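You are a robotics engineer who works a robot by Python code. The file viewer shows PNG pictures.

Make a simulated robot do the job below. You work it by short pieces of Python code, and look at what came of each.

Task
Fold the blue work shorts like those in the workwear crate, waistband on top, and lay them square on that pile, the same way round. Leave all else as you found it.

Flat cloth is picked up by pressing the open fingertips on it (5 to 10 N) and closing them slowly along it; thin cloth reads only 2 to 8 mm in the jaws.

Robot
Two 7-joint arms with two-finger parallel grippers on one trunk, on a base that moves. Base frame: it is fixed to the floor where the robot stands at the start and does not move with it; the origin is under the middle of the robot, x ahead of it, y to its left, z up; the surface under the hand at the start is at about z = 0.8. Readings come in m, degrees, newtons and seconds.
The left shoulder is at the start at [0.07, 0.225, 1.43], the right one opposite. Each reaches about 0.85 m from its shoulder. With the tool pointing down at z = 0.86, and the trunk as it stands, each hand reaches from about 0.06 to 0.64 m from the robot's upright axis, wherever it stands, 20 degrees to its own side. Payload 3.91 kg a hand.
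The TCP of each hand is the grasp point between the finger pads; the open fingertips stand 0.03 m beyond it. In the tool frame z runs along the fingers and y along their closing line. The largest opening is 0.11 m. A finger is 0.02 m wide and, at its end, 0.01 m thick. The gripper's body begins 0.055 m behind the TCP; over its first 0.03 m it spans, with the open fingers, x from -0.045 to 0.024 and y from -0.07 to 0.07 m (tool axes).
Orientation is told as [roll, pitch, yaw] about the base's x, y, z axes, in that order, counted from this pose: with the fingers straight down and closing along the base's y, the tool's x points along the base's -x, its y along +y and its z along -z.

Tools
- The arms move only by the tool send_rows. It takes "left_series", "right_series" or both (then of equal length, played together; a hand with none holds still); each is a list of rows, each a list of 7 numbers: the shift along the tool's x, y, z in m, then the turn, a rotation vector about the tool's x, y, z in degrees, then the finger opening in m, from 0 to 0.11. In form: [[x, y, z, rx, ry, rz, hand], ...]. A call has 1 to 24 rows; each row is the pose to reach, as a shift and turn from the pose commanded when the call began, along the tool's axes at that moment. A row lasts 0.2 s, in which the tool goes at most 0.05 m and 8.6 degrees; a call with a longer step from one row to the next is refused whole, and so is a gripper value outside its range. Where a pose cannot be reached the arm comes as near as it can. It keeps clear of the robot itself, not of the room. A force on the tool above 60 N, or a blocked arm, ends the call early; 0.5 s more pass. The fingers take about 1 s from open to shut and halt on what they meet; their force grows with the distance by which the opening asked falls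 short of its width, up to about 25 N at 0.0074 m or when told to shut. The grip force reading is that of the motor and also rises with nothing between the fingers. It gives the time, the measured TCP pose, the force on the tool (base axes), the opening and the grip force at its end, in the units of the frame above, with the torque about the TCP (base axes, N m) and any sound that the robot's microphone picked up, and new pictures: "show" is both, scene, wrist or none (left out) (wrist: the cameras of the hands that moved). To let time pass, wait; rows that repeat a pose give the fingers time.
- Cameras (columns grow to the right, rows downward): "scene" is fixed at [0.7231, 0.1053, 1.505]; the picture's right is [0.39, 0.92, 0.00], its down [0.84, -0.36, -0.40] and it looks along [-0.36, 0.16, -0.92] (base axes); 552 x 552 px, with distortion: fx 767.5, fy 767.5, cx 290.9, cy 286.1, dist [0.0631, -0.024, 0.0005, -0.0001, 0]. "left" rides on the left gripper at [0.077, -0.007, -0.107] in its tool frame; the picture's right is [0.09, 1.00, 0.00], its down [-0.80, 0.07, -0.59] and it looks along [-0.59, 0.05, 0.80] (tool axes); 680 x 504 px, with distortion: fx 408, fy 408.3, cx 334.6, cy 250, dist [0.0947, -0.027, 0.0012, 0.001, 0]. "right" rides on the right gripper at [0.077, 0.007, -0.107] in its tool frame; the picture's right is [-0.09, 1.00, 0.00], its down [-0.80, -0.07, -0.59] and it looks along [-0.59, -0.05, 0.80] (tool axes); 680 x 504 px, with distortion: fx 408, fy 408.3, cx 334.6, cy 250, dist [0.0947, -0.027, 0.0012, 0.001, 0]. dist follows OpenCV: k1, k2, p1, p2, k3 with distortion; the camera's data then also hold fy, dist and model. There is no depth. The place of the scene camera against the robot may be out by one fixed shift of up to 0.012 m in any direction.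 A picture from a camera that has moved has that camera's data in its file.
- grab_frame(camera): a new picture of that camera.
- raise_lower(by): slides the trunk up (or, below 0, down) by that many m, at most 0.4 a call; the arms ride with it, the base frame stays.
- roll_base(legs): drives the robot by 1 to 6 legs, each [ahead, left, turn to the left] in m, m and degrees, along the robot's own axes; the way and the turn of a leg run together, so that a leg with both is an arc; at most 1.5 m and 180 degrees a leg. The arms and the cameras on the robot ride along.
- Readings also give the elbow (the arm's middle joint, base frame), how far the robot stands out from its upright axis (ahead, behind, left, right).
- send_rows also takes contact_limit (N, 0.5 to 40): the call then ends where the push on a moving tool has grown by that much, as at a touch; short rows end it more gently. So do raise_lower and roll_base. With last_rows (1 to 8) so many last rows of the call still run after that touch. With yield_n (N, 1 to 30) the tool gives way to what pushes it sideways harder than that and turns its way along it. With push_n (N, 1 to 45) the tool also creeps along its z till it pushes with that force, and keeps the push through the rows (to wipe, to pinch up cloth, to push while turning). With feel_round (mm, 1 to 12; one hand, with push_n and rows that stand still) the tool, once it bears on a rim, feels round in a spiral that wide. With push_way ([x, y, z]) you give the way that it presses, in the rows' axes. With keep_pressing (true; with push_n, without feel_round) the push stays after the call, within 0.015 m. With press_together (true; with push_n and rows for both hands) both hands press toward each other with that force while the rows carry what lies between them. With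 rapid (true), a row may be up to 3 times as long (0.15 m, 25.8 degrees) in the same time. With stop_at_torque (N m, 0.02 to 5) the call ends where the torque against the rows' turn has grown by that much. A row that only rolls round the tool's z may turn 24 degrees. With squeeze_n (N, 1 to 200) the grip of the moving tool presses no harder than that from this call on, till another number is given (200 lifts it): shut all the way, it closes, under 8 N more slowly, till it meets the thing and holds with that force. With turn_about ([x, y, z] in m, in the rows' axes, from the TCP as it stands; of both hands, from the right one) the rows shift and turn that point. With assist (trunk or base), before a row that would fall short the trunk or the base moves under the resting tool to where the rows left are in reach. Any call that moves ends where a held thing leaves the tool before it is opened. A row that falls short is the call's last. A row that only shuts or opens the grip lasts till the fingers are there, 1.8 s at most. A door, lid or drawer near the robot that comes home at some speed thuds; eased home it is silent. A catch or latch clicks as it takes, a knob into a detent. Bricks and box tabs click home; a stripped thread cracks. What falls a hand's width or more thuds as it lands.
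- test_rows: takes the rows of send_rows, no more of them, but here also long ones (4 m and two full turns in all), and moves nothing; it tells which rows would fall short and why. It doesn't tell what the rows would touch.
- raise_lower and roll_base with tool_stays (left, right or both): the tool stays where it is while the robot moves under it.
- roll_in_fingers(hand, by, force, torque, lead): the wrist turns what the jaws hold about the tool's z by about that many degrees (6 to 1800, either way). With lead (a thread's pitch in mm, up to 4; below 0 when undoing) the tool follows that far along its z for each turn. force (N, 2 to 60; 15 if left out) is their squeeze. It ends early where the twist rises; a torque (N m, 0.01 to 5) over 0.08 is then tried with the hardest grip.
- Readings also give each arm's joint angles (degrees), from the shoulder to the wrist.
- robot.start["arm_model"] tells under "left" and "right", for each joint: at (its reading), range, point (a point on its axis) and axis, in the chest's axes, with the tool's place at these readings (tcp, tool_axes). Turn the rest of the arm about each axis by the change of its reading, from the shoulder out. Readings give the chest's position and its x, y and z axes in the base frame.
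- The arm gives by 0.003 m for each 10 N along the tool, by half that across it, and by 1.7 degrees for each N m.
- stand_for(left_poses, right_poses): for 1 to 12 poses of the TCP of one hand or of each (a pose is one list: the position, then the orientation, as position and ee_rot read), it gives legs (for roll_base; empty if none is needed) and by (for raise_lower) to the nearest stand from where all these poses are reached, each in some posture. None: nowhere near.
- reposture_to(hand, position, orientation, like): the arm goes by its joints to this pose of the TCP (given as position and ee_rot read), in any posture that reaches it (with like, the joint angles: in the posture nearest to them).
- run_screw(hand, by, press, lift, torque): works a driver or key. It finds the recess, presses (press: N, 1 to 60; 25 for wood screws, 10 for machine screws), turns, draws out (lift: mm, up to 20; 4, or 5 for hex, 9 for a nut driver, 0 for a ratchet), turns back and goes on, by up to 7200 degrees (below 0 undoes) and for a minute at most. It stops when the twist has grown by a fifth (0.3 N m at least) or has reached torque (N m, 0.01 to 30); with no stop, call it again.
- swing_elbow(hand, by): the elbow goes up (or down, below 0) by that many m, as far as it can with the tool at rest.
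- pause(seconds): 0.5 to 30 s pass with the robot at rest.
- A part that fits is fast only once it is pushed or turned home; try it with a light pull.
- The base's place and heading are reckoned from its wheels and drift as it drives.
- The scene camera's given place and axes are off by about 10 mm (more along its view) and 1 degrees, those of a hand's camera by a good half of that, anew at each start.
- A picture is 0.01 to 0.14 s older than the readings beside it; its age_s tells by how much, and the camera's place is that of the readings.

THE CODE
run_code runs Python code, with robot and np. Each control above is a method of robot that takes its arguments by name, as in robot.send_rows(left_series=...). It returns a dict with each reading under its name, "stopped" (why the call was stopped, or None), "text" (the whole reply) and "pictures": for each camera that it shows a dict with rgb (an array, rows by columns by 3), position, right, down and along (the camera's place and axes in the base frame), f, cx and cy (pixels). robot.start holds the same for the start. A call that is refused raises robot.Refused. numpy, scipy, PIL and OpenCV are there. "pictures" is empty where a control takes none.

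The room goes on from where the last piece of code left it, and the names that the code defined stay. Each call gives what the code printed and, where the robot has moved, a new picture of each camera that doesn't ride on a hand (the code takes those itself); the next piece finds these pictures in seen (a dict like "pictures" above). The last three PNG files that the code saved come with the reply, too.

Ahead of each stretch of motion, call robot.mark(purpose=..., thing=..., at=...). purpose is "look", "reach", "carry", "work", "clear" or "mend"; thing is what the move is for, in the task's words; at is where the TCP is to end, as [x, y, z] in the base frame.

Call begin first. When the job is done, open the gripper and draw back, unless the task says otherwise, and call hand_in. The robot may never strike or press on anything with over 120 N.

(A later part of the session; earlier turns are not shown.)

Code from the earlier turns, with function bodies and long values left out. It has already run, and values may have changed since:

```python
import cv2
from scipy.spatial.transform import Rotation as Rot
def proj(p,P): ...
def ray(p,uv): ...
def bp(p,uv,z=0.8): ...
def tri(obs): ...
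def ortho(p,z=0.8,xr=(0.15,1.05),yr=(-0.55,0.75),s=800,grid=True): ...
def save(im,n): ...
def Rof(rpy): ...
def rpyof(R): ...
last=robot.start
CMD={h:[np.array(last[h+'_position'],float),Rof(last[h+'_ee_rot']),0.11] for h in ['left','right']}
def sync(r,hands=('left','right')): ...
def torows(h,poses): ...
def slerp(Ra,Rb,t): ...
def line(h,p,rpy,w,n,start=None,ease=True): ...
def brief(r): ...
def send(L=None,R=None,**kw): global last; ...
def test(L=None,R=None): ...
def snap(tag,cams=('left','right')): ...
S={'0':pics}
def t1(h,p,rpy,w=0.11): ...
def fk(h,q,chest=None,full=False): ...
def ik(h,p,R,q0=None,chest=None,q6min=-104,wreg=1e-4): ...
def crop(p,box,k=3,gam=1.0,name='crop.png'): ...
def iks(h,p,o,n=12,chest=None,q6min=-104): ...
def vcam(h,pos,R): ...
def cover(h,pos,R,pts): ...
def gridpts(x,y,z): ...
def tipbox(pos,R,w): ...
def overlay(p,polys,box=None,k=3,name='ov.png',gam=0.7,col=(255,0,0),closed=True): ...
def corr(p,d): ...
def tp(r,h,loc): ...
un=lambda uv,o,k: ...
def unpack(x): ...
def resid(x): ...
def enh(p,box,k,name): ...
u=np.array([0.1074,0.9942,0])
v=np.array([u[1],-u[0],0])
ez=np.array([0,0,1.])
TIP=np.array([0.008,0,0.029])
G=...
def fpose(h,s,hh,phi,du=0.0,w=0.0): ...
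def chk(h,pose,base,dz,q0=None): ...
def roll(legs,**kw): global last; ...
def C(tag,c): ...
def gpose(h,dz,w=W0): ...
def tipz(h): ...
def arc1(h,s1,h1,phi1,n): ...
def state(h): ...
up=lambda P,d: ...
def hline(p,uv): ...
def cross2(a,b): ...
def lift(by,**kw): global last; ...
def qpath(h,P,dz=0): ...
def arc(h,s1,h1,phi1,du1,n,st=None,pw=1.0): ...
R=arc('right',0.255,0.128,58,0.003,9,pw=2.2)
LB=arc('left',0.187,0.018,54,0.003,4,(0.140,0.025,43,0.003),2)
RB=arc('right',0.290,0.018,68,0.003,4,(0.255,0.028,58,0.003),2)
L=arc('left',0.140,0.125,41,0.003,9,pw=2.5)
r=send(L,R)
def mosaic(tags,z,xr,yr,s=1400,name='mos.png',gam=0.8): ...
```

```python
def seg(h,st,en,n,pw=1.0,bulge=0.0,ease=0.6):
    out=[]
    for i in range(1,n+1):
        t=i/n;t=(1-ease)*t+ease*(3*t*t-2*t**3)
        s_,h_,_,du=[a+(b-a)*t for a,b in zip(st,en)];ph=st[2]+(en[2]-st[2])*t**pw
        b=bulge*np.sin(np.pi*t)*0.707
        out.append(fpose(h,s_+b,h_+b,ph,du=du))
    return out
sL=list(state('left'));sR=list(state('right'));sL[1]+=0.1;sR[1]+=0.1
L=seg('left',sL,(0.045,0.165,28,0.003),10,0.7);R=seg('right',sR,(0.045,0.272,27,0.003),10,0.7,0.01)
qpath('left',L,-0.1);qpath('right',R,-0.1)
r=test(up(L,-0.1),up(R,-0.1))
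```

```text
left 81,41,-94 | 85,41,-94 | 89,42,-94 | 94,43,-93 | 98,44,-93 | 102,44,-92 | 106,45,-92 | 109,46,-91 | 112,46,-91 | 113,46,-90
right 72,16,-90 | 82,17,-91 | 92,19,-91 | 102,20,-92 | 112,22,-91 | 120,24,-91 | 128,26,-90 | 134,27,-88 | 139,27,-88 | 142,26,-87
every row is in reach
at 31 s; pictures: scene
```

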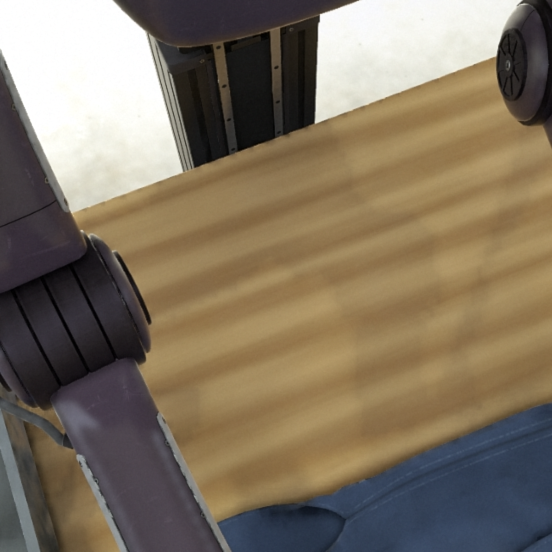

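```python
robot.mark(purpose='mend',thing='upper leg of the blue work shorts, folded past the centre seam',at=[float(x) for x in fpose('right',-0.06,0.272,31)[0]])
r=lift(0.10)
L=seg('left',state('left'),(0.055,0.165,30,0.003),10,0.7);R=seg('right',state('right'),(0.055,0.272,31,0.003),10,0.7,0.01)
qpath('right',R)
r=send(L,R)
if not r['stopped']:
    roll([[-0.112,0.012,0.0]]);print(state('left'),state('right'));_=snap('9',('left','right'));S['9']['scene']=robot.grab_frame(camera='scene')['pictures']['scene']
```

```text
stopped None clock 32.6
left [0.7857, 0.3894, 0.9562] [-6.6, 0.4, -13.8] F [0.7, -3.3, 0.2] w 0.0025 g 22.8 q [14.4, -6.8, -14.0, 78.5, 41.7, -95.4, -40.1] el [0.444, 0.452, 1.146]
right [0.8659, 0.0495, 0.9604] [-4.3, -0.1, -8.7] F [-1.9, 0.8, -1.0] w 0.0041 g 25.0 q [26.7, 1.1, -7.6, 63.9, 9.9, -91.1, 5.1] el [0.505, 0.039, 1.17]
base [0.2825, 0.2693, -0.2] chest [0.2882, 0.2662, 1.4287]
right 71,15,-91 | 81,16,-92 | 90,17,-92 | 100,19,-93 | 110,20,-94 | 118,22,-94 | 126,23,-94 | 132,24,-93 | 137,24,-92 | 140,32,-92
stopped None clock 35.6
left [0.6943, 0.3985, 1.0007] [-4.9, -10.1, -13.9] F [0.9, -1.9, 0.6] w 0.0025 g 22.5 q [-6.8, 2.2, -21.9, 110.7, 46.7, -94.0, -38.7] el [0.335, 0.496, 1.129]
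right [0.6488, 0.071, 1.106] [-2.6, -27.1, -9.1] F [0.2, 0.4, -0.8] w 0.0041 g 24.9 q [-16.5, 37.3, -26.6, 140.7, 19.9, -91.1, 32.5] el [0.3, -0.133, 1.19]
base [0.2825, 0.2693, -0.2] chest [0.2852, 0.2659, 1.4287]
stopped None clock 37.5
left [0.5779, 0.4098, 1.001] [-4.8, -10.2, -14.0] F [-1.0, -1.5, 0.7] w 0.0025 g 23.0 q [-6.7, 2.2, -21.9, 110.6, 46.7, -94.0, -38.8] el [0.22, 0.507, 1.129]
right [0.5318, 0.0823, 1.1063] [-2.6, -27.2, -9.1] F [-0.8, 0.5, -0.3] w 0.0041 g 25.0 q [-16.5, 37.3, -26.6, 140.6, 19.8, -91.1, 32.5] el [0.185, -0.121, 1.19]
base [0.1688, 0.2807, 0.0] chest [0.1677, 0.2777, 1.4287]
(np.float64(-0.06164416484784073), np.float64(0.16664174910950713), np.float64(30.102092201159447), np.float64(0.004400925558036256)) (np.float64(-0.0631907726226947), np.float64(0.2723766939284986), np.float64(30.853380645887786), np.float64(0.0006786695928113207))
at 38 s; pictures: scene, left_9.png, right_9.png
```

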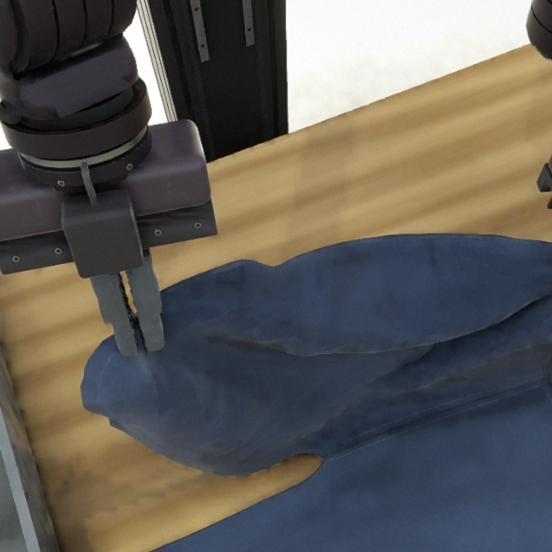

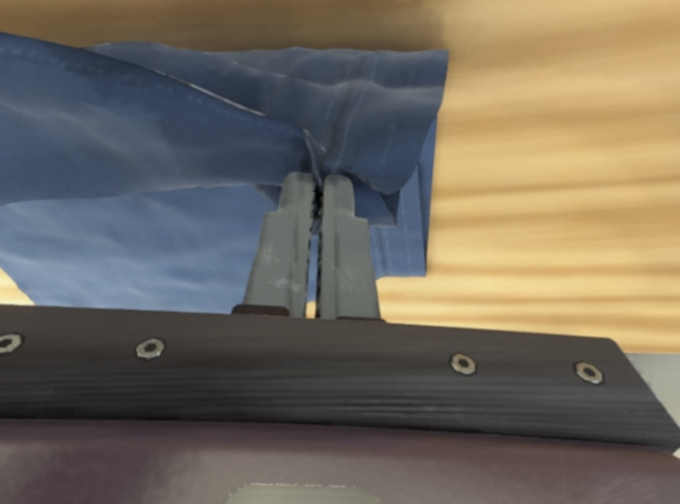

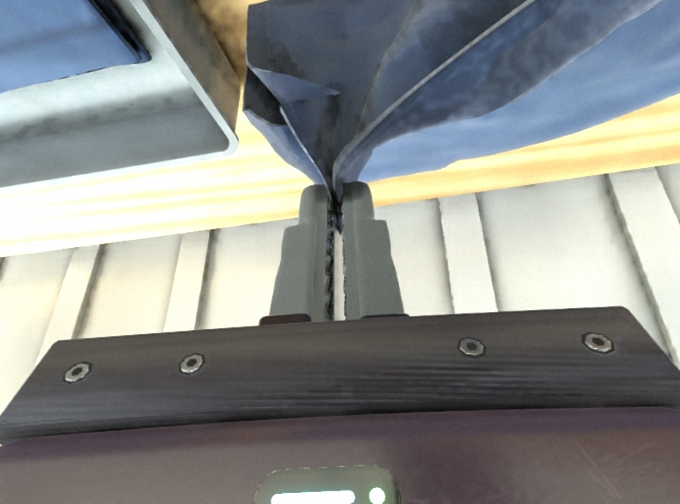

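```python
robot.mark(purpose='work',thing='fold the near leg of the blue work shorts onto the far leg',at=[float(x) for x in fpose('right',0.288,0.018,66)[0]])
lift(-0.02)
roll([[0.111,-0.012,0.0]]);print(state('left'),state('right'))
L=seg('left',state('left'),(0.115,0.085,44,0.003),11,1.3);R=seg('right',state('right'),(0.215,0.088,56,0.003),11,1.3)
qpath('left',L);qpath('right',R)
r=test(L,R)
if 'short' not in r['text']:
    r=send(L,R);_=snap('10',('left','right'));S['10']['scene']=robot.grab_frame(camera='scene')['pictures']['scene']
    _=mosaic([('10','left'),('10','right'),('10','scene')],0.806,(0.55,1.0),(-0.12,0.55),1800)
```

```text
stopped None clock 39.6
left [0.5791, 0.4101, 0.9809] [-4.9, -10.2, -14.0] F [-0.5, 0.2, 1.7] w 0.0025 g 22.7 q [-6.8, 2.2, -21.9, 110.7, 46.9, -94.0, -39.0] el [0.22, 0.508, 1.109]
right [0.5333, 0.0818, 1.0861] [-2.6, -27.1, -9.1] F [-0.3, 0.1, 0.9] w 0.0041 g 24.9 q [-16.6, 37.4, -26.6, 140.7, 20.1, -91.0, 32.3] el [0.184, -0.122, 1.171]
base [0.169, 0.2807, 0.0] chest [0.17, 0.2778, 1.409]
stopped None clock 41.6
left [0.6901, 0.3974, 0.9805] [-4.9, -10.1, -14.0] F [-0.1, 0.0, 0.6] w 0.0025 g 22.8 q [-6.8, 2.2, -22.0, 110.7, 46.9, -94.0, -38.9] el [0.33, 0.496, 1.109]
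right [0.6435, 0.0701, 1.0858] [-2.6, -27.1, -9.2] F [0.1, 1.8, -0.3] w 0.0041 g 25.3 q [-16.5, 37.7, -26.9, 140.7, 20.0, -91.0, 32.8] el [0.295, -0.135, 1.171]
base [0.2791, 0.2649, -0.1] chest [0.2813, 0.2656, 1.409]
(np.float64(0.05117759613841009), np.float64(0.14615081793014106), np.float64(30.214442888741107), np.float64(0.004721482225468587)) (np.float64(0.04911750792400063), np.float64(0.2518660453550683), np.float64(30.95309306389142), np.float64(0.0005381693187219427))
left 109,46,-94 | 107,46,-94 | 104,46,-94 | 101,45,-94 | 98,44,-94 | 94,44,-95 | 90,43,-95 | 85,42,-95 | 82,42,-96 | 78,41,-96 | 76,41,-96
right 138,20,-91 | 134,19,-90 | 129,18,-90 | 123,17,-90 | 116,16,-91 | 109,14,-91 | 101,13,-91 | 92,11,-91 | 84,10,-90 | 78,5,-90 | 72,-6,-89
every row is in reach
stopped None clock 45.6
left [0.7614, 0.3922, 0.918] [-6.7, 3.4, -13.6] F [-1.1, -0.4, 1.4] w 0.0025 g 22.3 q [12.4, -6.3, -13.8, 77.9, 40.4, -95.8, -38.7] el [0.43, 0.454, 1.123]
right [0.822, 0.0535, 0.9219] [-4.0, -2.3, -8.9] F [-2.0, 0.8, 0.0] w 0.0041 g 24.8 q [17.2, 2.0, -8.7, 73.9, 10.0, -89.3, 6.7] el [0.454, 0.034, 1.128]
base [0.279, 0.2649, -0.1] chest [0.2827, 0.2661, 1.409]
at 46 s; pictures: scene, left_10.png, right_10.png, mos.png
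```

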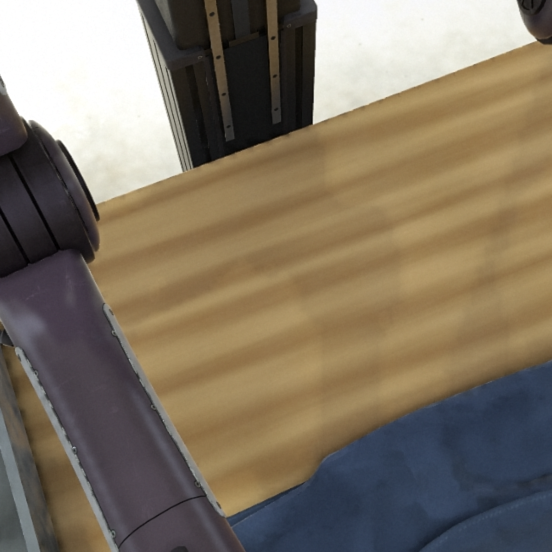

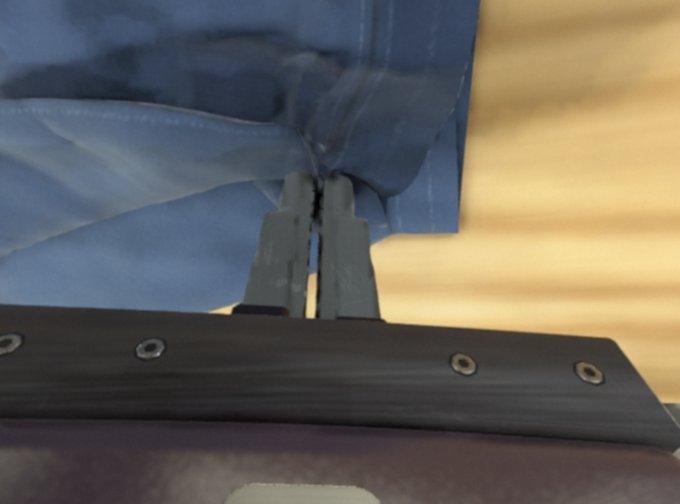

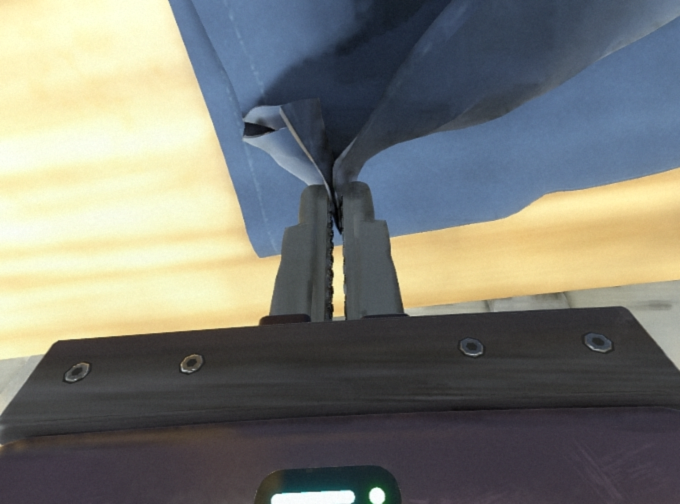

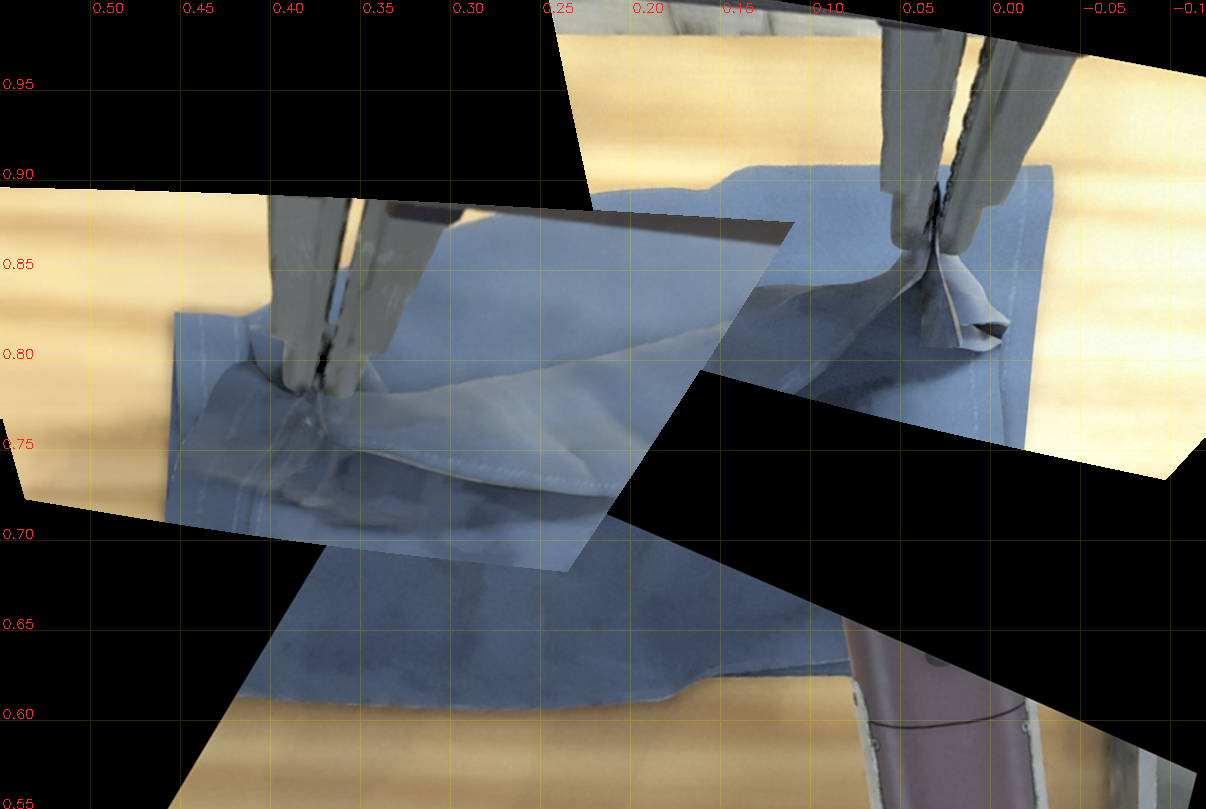

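```python
lift(-0.06)
L=seg('left',state('left'),(0.180,0.02,56,0.003),7,1.5);R=seg('right',state('right'),(0.276,0.02,66,0.001),7,1.2)
qpath('left',L);qpath('right',R)
r=test(L,R)
if 'short' not in r['text']:
    r=send(L,R);_=snap('11',('left','right'));S['11']['scene']=robot.grab_frame(camera='scene')['pictures']['scene']
    _=mosaic([('11','left'),('11','right'),('11','scene')],0.806,(0.55,1.0),(-0.12,0.55),1800)
```

```text
stopped None clock 47.2
left [0.761, 0.3927, 0.8579] [-6.8, 3.4, -13.7] F [1.3, -0.9, 1.2] w 0.0025 g 23.0 q [12.6, -6.3, -14.0, 77.5, 42.0, -95.8, -40.2] el [0.431, 0.453, 1.063]
right [0.8218, 0.0537, 0.8624] [-4.0, -2.2, -8.9] F [-1.0, 0.1, 0.6] w 0.0041 g 25.3 q [17.4, 1.8, -8.9, 73.7, 11.3, -89.4, 5.5] el [0.455, 0.035, 1.069]
base [0.279, 0.2649, -0.1] chest [0.282, 0.2663, 1.3492]
left 74,41,-95 | 71,40,-95 | 65,39,-95 | 58,38,-95 | 50,36,-95 | 42,33,-94 | 35,31,-92
right 70,11,-89 | 66,10,-89 | 61,10,-89 | 54,9,-88 | 46,8,-87 | 38,7,-86 | 31,6,-84
every row is in reach
stopped None clock 49.8
left [0.8306, 0.3835, 0.8498] [-8.3, 15.3, -14.1] F [-1.4, -0.7, 1.4] w 0.0025 g 22.9 q [38.1, -11.1, -5.1, 38.7, 32.4, -93.8, -33.9] el [0.544, 0.432, 1.13]
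right [0.8872, 0.045, 0.8513] [-4.4, 8.0, -8.6] F [-1.6, 0.0, -0.7] w 0.0041 g 25.3 q [42.7, -0.9, -4.1, 34.3, 6.9, -85.4, 4.9] el [0.565, 0.047, 1.143]
base [0.279, 0.2648, -0.1] chest [0.2834, 0.266, 1.3492]
at 50 s; pictures: scene, left_11.png, right_11.png, mos.png
```

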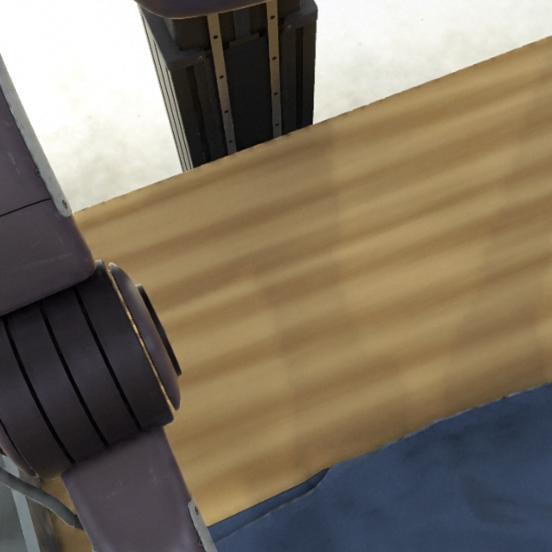

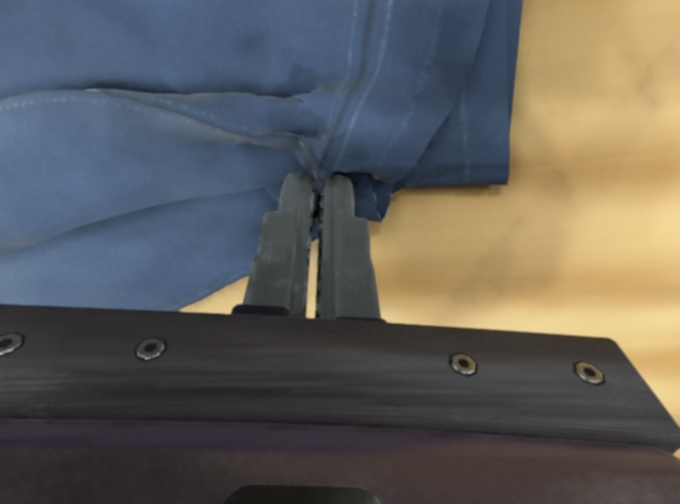

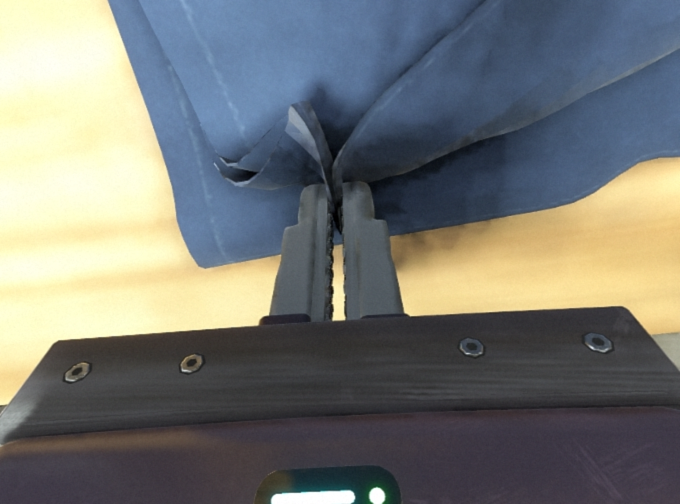

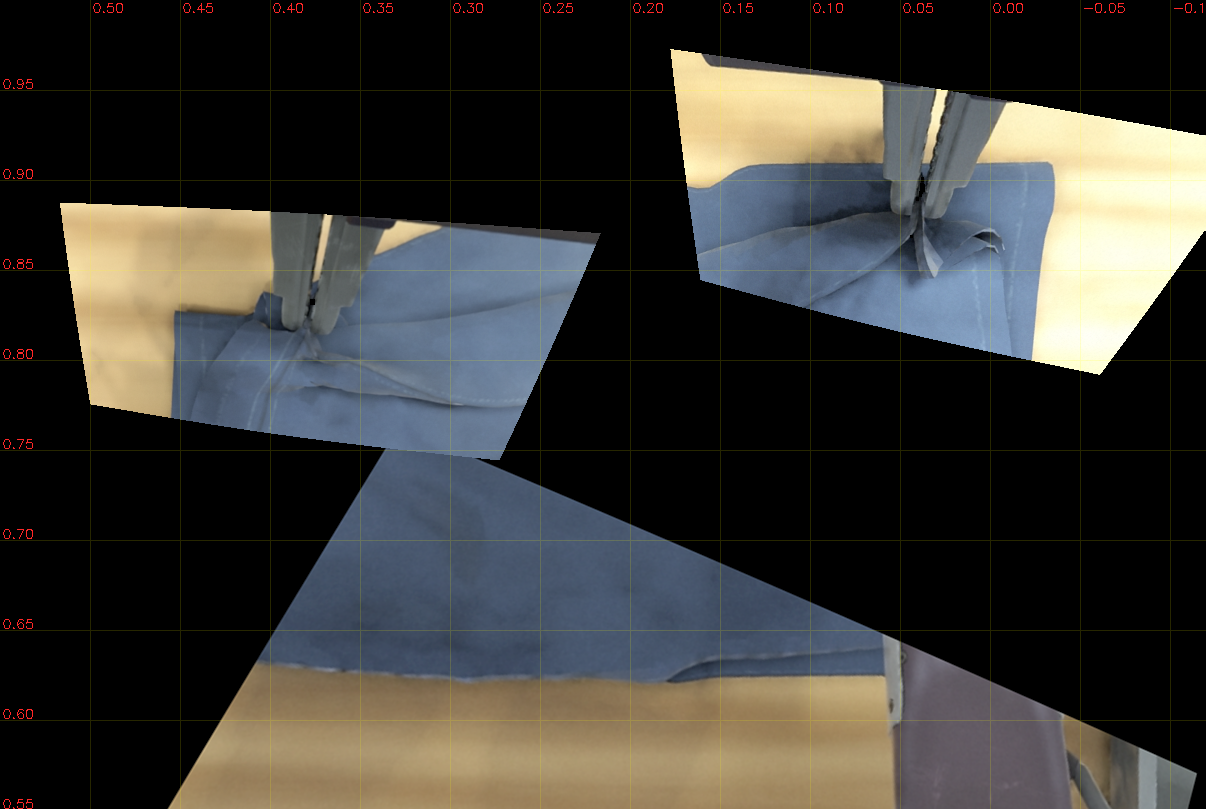

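```python
P={}
for h,g in G.items():
    p0,Rc,_=CMD[h];out=-g['inn']*u
    a=[(p0+out*0.003+v*0.001,Rc,0.018),(p0+out*0.009+v*0.002,Rc,0.035),(p0+out*0.016+v*0.004+ez*0.002,Rc,0.055),(p0+out*0.02+v*0.005+ez*0.006,Rc,0.065)]
    tgt={'left':([0.76,0.36,0.945],[0,-12,-14]),'right':([0.80,0.09,0.95],[0,-14,5])}[h]
    mid=(p0+out*0.02+v*0.004+ez*0.04,Rot.from_rotvec(-u*np.radians(5)).as_matrix()@Rc,0.07)
    P[h]=a+line(h,mid[0],mid[1],0.07,2,start=a[-1],ease=False)+line(h,tgt[0],tgt[1],0.07,6,start=mid)
qpath('left',P['left']);qpath('right',P['right'])
r=test(P['left'],P['right'])
if 'short' not in r['text']:
    robot.mark(purpose='clear',thing='blue work shorts, folded leg on leg',at=[0.80,0.09,0.95])
    r=send(P['left'],P['right']);_=snap('12',('left','right'));S['12']['scene']=robot.grab_frame(camera='scene')['pictures']['scene']
    _=mosaic([('12','left'),('12','right'),('12','scene')],0.808,(0.55,1.0),(-0.12,0.55),1800)
```

```text
left 36,31,-93 | 35,30,-92 | 35,30,-93 | 36,30,-94 | 45,33,-97 | 53,35,-100 | 61,37,-100 | 70,39,-101 | 80,42,-100 | 88,44,-98 | 95,46,-97 | 99,47,-95
right 32,7,-84 | 31,6,-84 | 31,6,-84 | 32,6,-85 | 43,7,-88 | 51,7,-91 | 59,9,-92 | 69,8,-93 | 79,9,-94 | 88,8,-94 | 95,8,-93 | 99,8,-92
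every row is in reach
stopped stopped in row 8 (left hand): the arm was blocked (arm near the robot's body); the commanded pose is now the measured one clock 51.9
left [0.8336, 0.4009, 0.8935] [-7.2, 9.2, -13.8] F [-0.7, 1.8, 2.3] w 0.0707 g 0.1 q [30.5, -6.9, -10.9, 58.9, 36.6, -101.2, -36.8] el [0.515, 0.451, 1.103]
right [0.8838, 0.0289, 0.8953] [-3.7, 1.9, -7.5] F [-1.2, 0.1, 0.8] w 0.0704 g 0.0 q [32.6, 1.6, -4.3, 57.7, 7.4, -92.3, 2.7] el [0.525, 0.034, 1.107]
base [0.279, 0.2648, -0.1] chest [0.2858, 0.2658, 1.3492]
clock: 51.9
left_position: [0.8336, 0.4009, 0.8935]
left_ee_rot: [-7.2, 9.2, -13.8]
left_ft_force: [-0.7, 1.8, 2.3]
left_moment: [-0.37, -0.12, 0.14]
left_width: 0.0707
left_grasp_force: 0.1
left_joint angles: [30.5, -6.9, -10.9, 58.9, 36.6, -101.2, -36.8]
left_elbow: [0.515, 0.451, 1.103]
right_position: [0.8838, 0.0289, 0.8953]
right_ee_rot: [-3.7, 1.9, -7.5]
right_ft_force: [-1.2, 0.1, 0.8]
right_moment: [-0.05, -0.21, -0.09]
right_width: 0.0704
right_grasp_force: 0.0
right_joint angles: [32.6, 1.6, -4.3, 57.7, 7.4, -92.3, 2.7]
right_elbow: [0.525, 0.034, 1.107]
left joints allow a turn about the tool's z of: [240.0, 0.0]
right joints allow a turn about the tool's z of: [250.0, -260.0]
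trunk travel left (down, up): [-0.844, 0.096]
robot x, y, heading: [0.279, 0.2648, -0.1]
stands out: [0.66, 0.26, 0.29, 0.29]
chest position: [0.2858, 0.2658, 1.3492]
chest axes: [[1.0, -0.0014, -0.0065], [0.0014, 1.0, 0.0005], [0.0065, -0.0005, 1.0]]
stops so far: 2
stopped in row 8 (left hand): the arm was blocked (arm near the robot's body); the commanded pose is now the measured one
at 52 s; pictures: scene, left_12.png, right_12.png, mos.png
```

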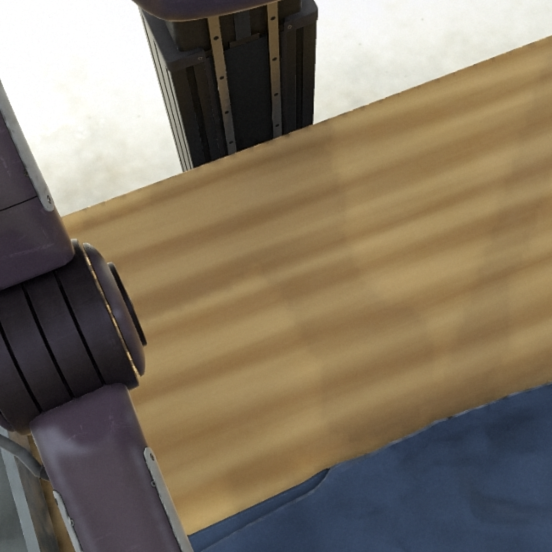

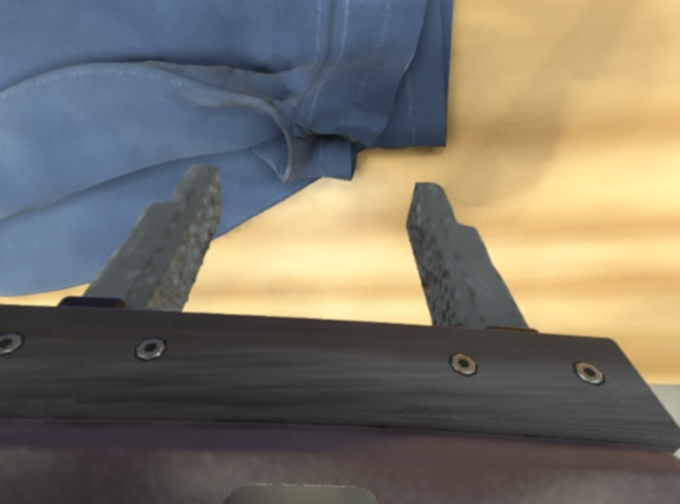

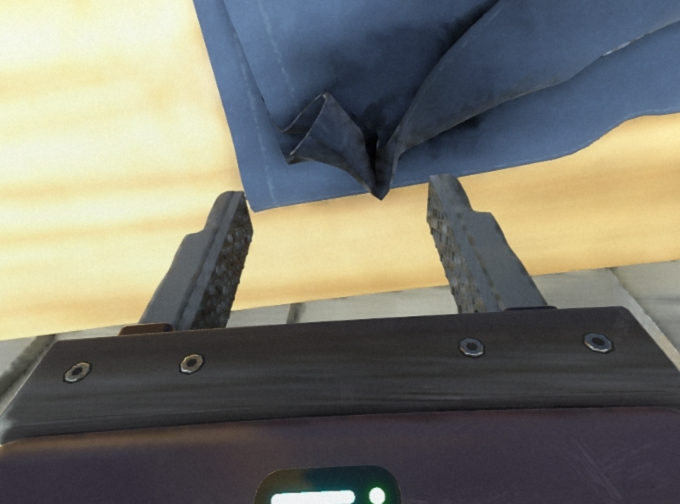

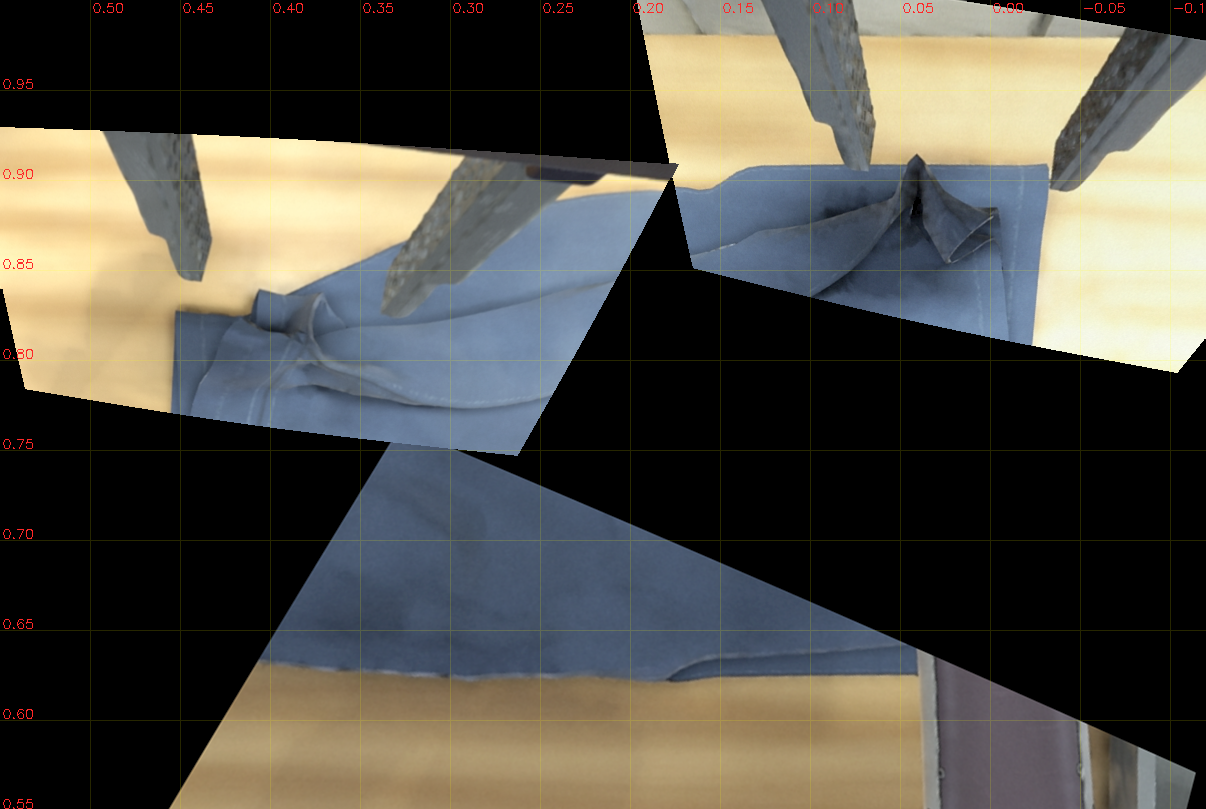

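```python
def tpose(tip,rpy,w,off=(0,0,0.03)):
    R_=Rof(rpy);return (np.array(tip,float)-R_@np.array(off),R_,w)
def go(h,pose,n,start=None,rlead=1.0,zlead=1.0):
    p0,Rc,w0=start or CMD[h];p,R_,w=pose;out=[]
    e=lambda t:0.5*t+0.5*(3*t*t-2*t**3)
    for i in range(1,n+1):
        t=e(i/n);pp=p0+(p-p0)*t;pp[2]=p0[2]+(p[2]-p0[2])*t**zlead
        out.append((pp,slerp(Rc,R_,t**rlead),w0+(w-w0)*t))
    return out
L=go('left',tpose([0.685,0.375,0.875],[0,-28,-15],0.07),9,rlead=0.6)
R=go('right',tpose([0.735,0.195,0.865],[0,-6,12],0.11),9,rlead=0.7)
qpath('left',L);qpath('right',R)
r=test(L,R)
```

```text
left 70,38,-96 | 79,40,-93 | 88,41,-89 | 95,41,-84 | 102,40,-79 | 108,38,-74 | 112,35,-68 | 116,32,-64 | 118,28,-61
right 62,7,-92 | 68,6,-93 | 74,6,-94 | 80,6,-94 | 85,5,-94 | 89,5,-94 | 92,4,-93 | 95,4,-93 | 96,4,-93
every row is in reach
at 52 s; pictures: scene
```

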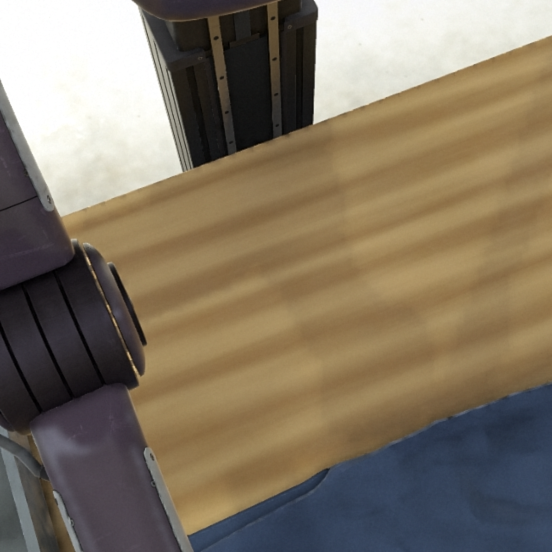

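```python
def shots(tag):
    S[tag]={c:robot.grab_frame(camera=c)['pictures'][c] for c in ('left','right','scene')}
    for c in ('left','right'): save(S[tag][c]['rgb'][:330],f'{c}_{tag}.png')
robot.mark(purpose='mend',thing='curled-back hip edge of the blue work shorts',at=[0.92,0.23,0.84])
r=send(L,R);shots('13')
_=mosaic([('13','right'),('13','left'),('13','scene')],0.812,(0.55,1.0),(-0.12,0.55),1800)
```

```text
stopped None clock 55.4
left [0.6687, 0.3776, 0.9018] [-0.1, -28.0, -14.9] F [-0.1, -0.5, 2.3] w 0.0707 g 0.0 q [-26.9, -5.2, -18.1, 118.1, 24.1, -62.9, -28.3] el [0.23, 0.458, 1.075]
right [0.7291, 0.1945, 0.8954] [-0.3, -6.1, 11.9] F [-0.7, -0.3, 1.1] w 0.11 g 0.1 q [2.8, 1.0, -25.5, 96.5, 7.0, -92.7, 6.6] el [0.38, 0.045, 1.051]
base [0.279, 0.2648, -0.1] chest [0.2801, 0.2666, 1.3494]
at 55 s; pictures: scene, left_13.png, right_13.png, mos.png
```

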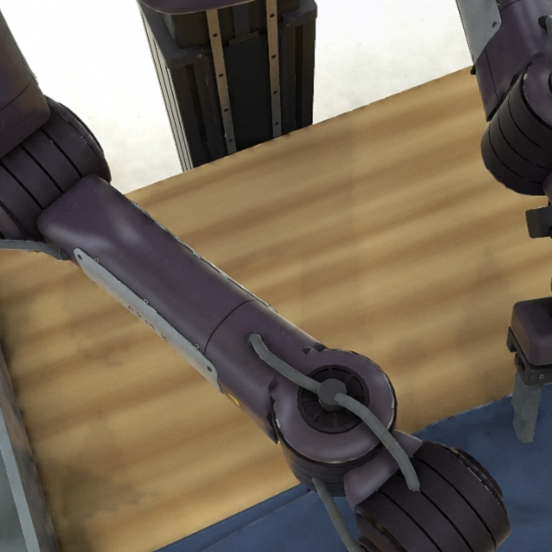

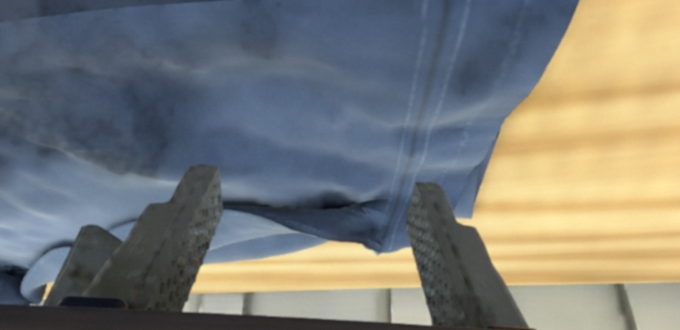

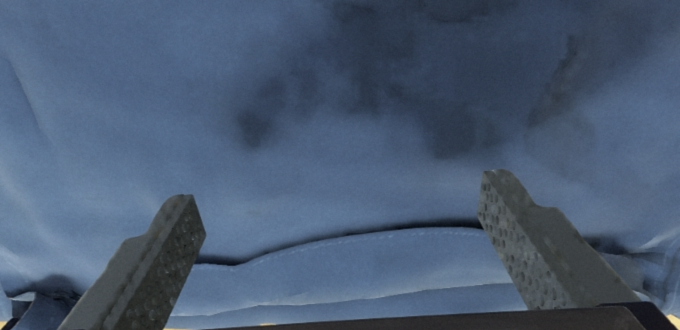

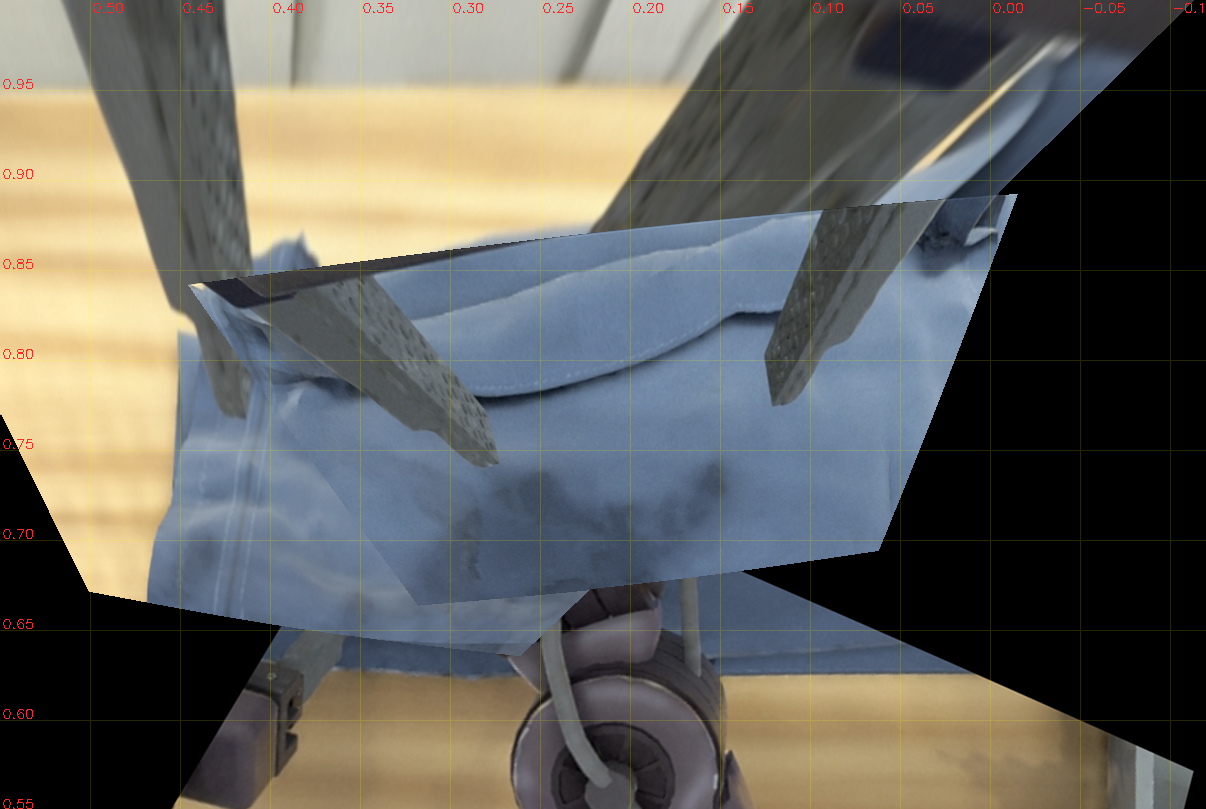

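```python
L=go('left',tpose([0.672,0.378,0.826],[0,-28,-15],0.07,TIP),4)
R=go('right',tpose([0.745,0.200,0.826],[0,0,12],0.11),4)
qpath('right',R)
r=send(L,R)
L=line('left',*tpose([0.672,0.378,0.8045],[0,-28,-15],0.07,TIP),4,ease=False)
R=line('right',*tpose([0.748,0.201,0.809],[0,0,12],0.11),4,ease=False)
r=send(L,R,contact_limit=6)
def tipc(h): return (np.array(last[h+'_position'])+Rof(last[h+'_ee_rot'])@np.array([0,0,0.03])).round(4)
print(tipz('left'),tipc('right'));shots('14')
```

```text
right 92,6,-92 | 89,6,-92 | 85,6,-92 | 82,6,-91
stopped None clock 57.3
left [0.664, 0.3787, 0.8562] [-0.1, -28.0, -14.9] F [1.7, -0.4, 0.6] w 0.0707 g 0.1 q [-28.0, -5.9, -14.2, 111.4, 14.5, -56.0, -22.0] el [0.225, 0.456, 1.077]
right [0.744, 0.1994, 0.8561] [-0.2, -0.1, 12.3] F [-1.0, 0.3, 0.8] w 0.11 g 0.1 q [8.1, -3.0, -23.2, 83.2, 6.0, -91.6, 5.0] el [0.407, 0.065, 1.056]
base [0.279, 0.2648, -0.1] chest [0.2803, 0.2667, 1.3495]
stopped stopped in row 4 (left hand): the force on the tool changed by as much as was asked; the commanded pose now lies on the row's line, as far along as the tool got clock 59.2
left [0.6643, 0.3788, 0.8374] [0.0, -28.3, -14.8] F [-0.7, -0.5, 2.6] w 0.0695 g 0.0 q [-27.6, -6.6, -12.8, 108.0, 12.2, -52.9, -20.9] el [0.227, 0.452, 1.077]
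right [0.7468, 0.2003, 0.8397] [-0.2, -0.1, 12.3] F [-1.2, 0.1, 1.4] w 0.11 g 0.0 q [8.7, -3.5, -22.8, 79.6, 5.8, -88.8, 4.9] el [0.41, 0.068, 1.057]
base [0.279, 0.2648, -0.1] chest [0.2799, 0.2665, 1.3495]
clock: 59.2
left_position: [0.6643, 0.3788, 0.8374]
left_ee_rot: [0.0, -28.3, -14.8]
left_ft_force: [-0.7, -0.5, 2.6]
left_moment: [-0.11, -0.21, 0.0]
left_width: 0.0695
left_grasp_force: 0.0
left_joint angles: [-27.6, -6.6, -12.8, 108.0, 12.2, -52.9, -20.9]
left_elbow: [0.227, 0.452, 1.077]
right_position: [0.7468, 0.2003, 0.8397]
right_ee_rot: [-0.2, -0.1, 12.3]
right_ft_force: [-1.2, 0.1, 1.4]
right_moment: [0.03, -0.21, 0.1]
right_width: 0.11
right_grasp_force: 0.0
right_joint angles: [8.7, -3.5, -22.8, 79.6, 5.8, -88.8, 4.9]
right_elbow: [0.41, 0.068, 1.057]
left joints allow a turn about the tool's z of: [310.0, 0.0]
right joints allow a turn about the tool's z of: [80.0, -330.0]
trunk travel left (down, up): [-0.845, 0.095]
robot x, y, heading: [0.279, 0.2648, -0.1]
stands out: [0.52, 0.26, 0.29, 0.28]
chest position: [0.2799, 0.2665, 1.3495]
chest axes: [[1.0, -0.0014, -0.0021], [0.0014, 1.0, 0.0001], [0.0021, -0.0001, 1.0]]
stops so far: 2
stopped in row 4 (left hand): the force on the tool changed by as much as was asked; the commanded pose now lies on the row's line, as far along as the tool got
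[0.6708 0.3771 0.8081] [0.7469 0.2002 0.8097]
at 59 s; pictures: scene, left_14.png, right_14.png
```

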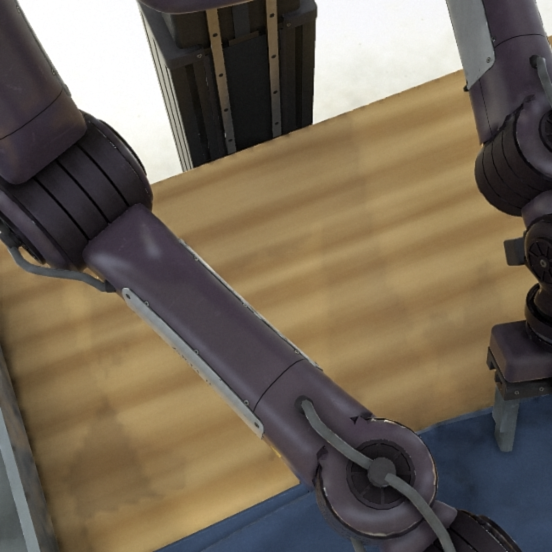

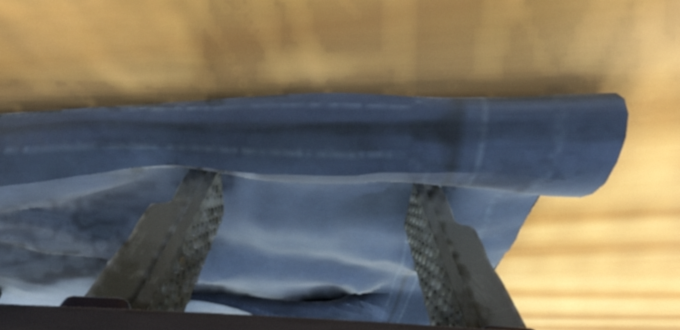

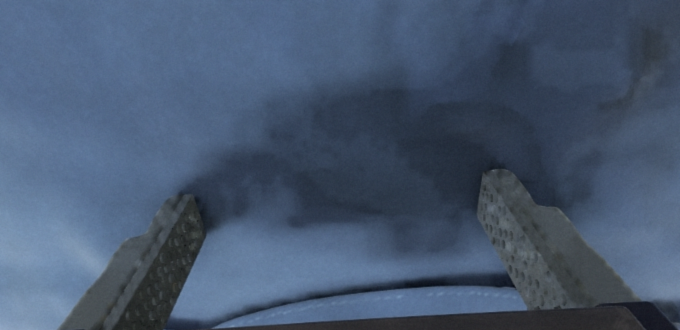

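```python
d12=np.array([np.cos(np.radians(12)),np.sin(np.radians(12)),0])
st0=np.array([0.748,0.201,0.8085]);n=16;R=[]
for i in range(1,n+1):
    t=i/n;t=0.6*t+0.4*(3*t*t-2*t**3);tilt=16*max(0,(t-0.45)/0.55)**1.3
    R.append(tpose(st0+d12*0.172*t+ez*0.01*np.sin(np.radians(tilt)),[0,-tilt,12],0.11))
qpath('right',R)
r=test(None,R)
if 'short' not in r['text']:
    p0,Rc,w=CMD['left']
    r=send([(p0,Rc,0.07)]*3,None,push_n=5,push_way=[0.47,0,0.883],keep_pressing=True)
    r=send(None,R);print(tipz('left'),tipc('right'));shots('15')
    _=mosaic([('15','right'),('15','left'),('15','scene')],0.812,(0.55,1.0),(-0.12,0.55),1800)
```

```text
right 76,6,-88 | 74,6,-88 | 72,5,-87 | 68,5,-86 | 65,5,-86 | 61,5,-85 | 57,4,-84 | 54,4,-82 | 51,4,-79 | 49,4,-77 | 47,4,-74 | 45,3,-71 | 44,3,-68 | 42,2,-66 | 41,2,-63 | 40,2,-61
every row is in reach
stopped None clock 60.1
left [0.6642, 0.3788, 0.8369] [0.1, -28.3, -14.9] F [-1.8, 0.3, 3.9] w 0.0695 g 0.1 q [-27.6, -6.6, -12.8, 107.9, 12.2, -52.7, -20.9] el [0.227, 0.453, 1.077]
right [0.7466, 0.2002, 0.8396] [-0.2, -0.1, 12.3] F [-1.3, 0.2, 1.5] w 0.11 g 0.1 q [8.7, -3.5, -22.8, 79.6, 5.8, -88.8, 4.9] el [0.41, 0.067, 1.057]
base [0.279, 0.2648, -0.1] chest [0.2799, 0.2666, 1.3495]
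stopped None clock 63.9
left [0.6642, 0.3789, 0.8368] [0.1, -28.4, -14.9] F [-0.8, 0.0, 4.8] w 0.0695 g 0.1 q [-27.7, -6.5, -12.9, 108.0, 12.4, -52.7, -21.0] el [0.226, 0.453, 1.077]
right [0.9085, 0.2347, 0.8399] [0.1, -15.8, 11.8] F [-2.5, -0.4, 1.6] w 0.11 g 0.1 q [34.5, -10.6, -18.6, 42.3, 1.0, -62.4, 8.6] el [0.529, 0.103, 1.118]
base [0.279, 0.2648, -0.1] chest [0.2806, 0.2668, 1.3491]
[0.6707 0.3772 0.8075] [0.9165 0.2364 0.811 ]
at 64 s; pictures: scene, left_15.png, right_15.png, mos.png
```

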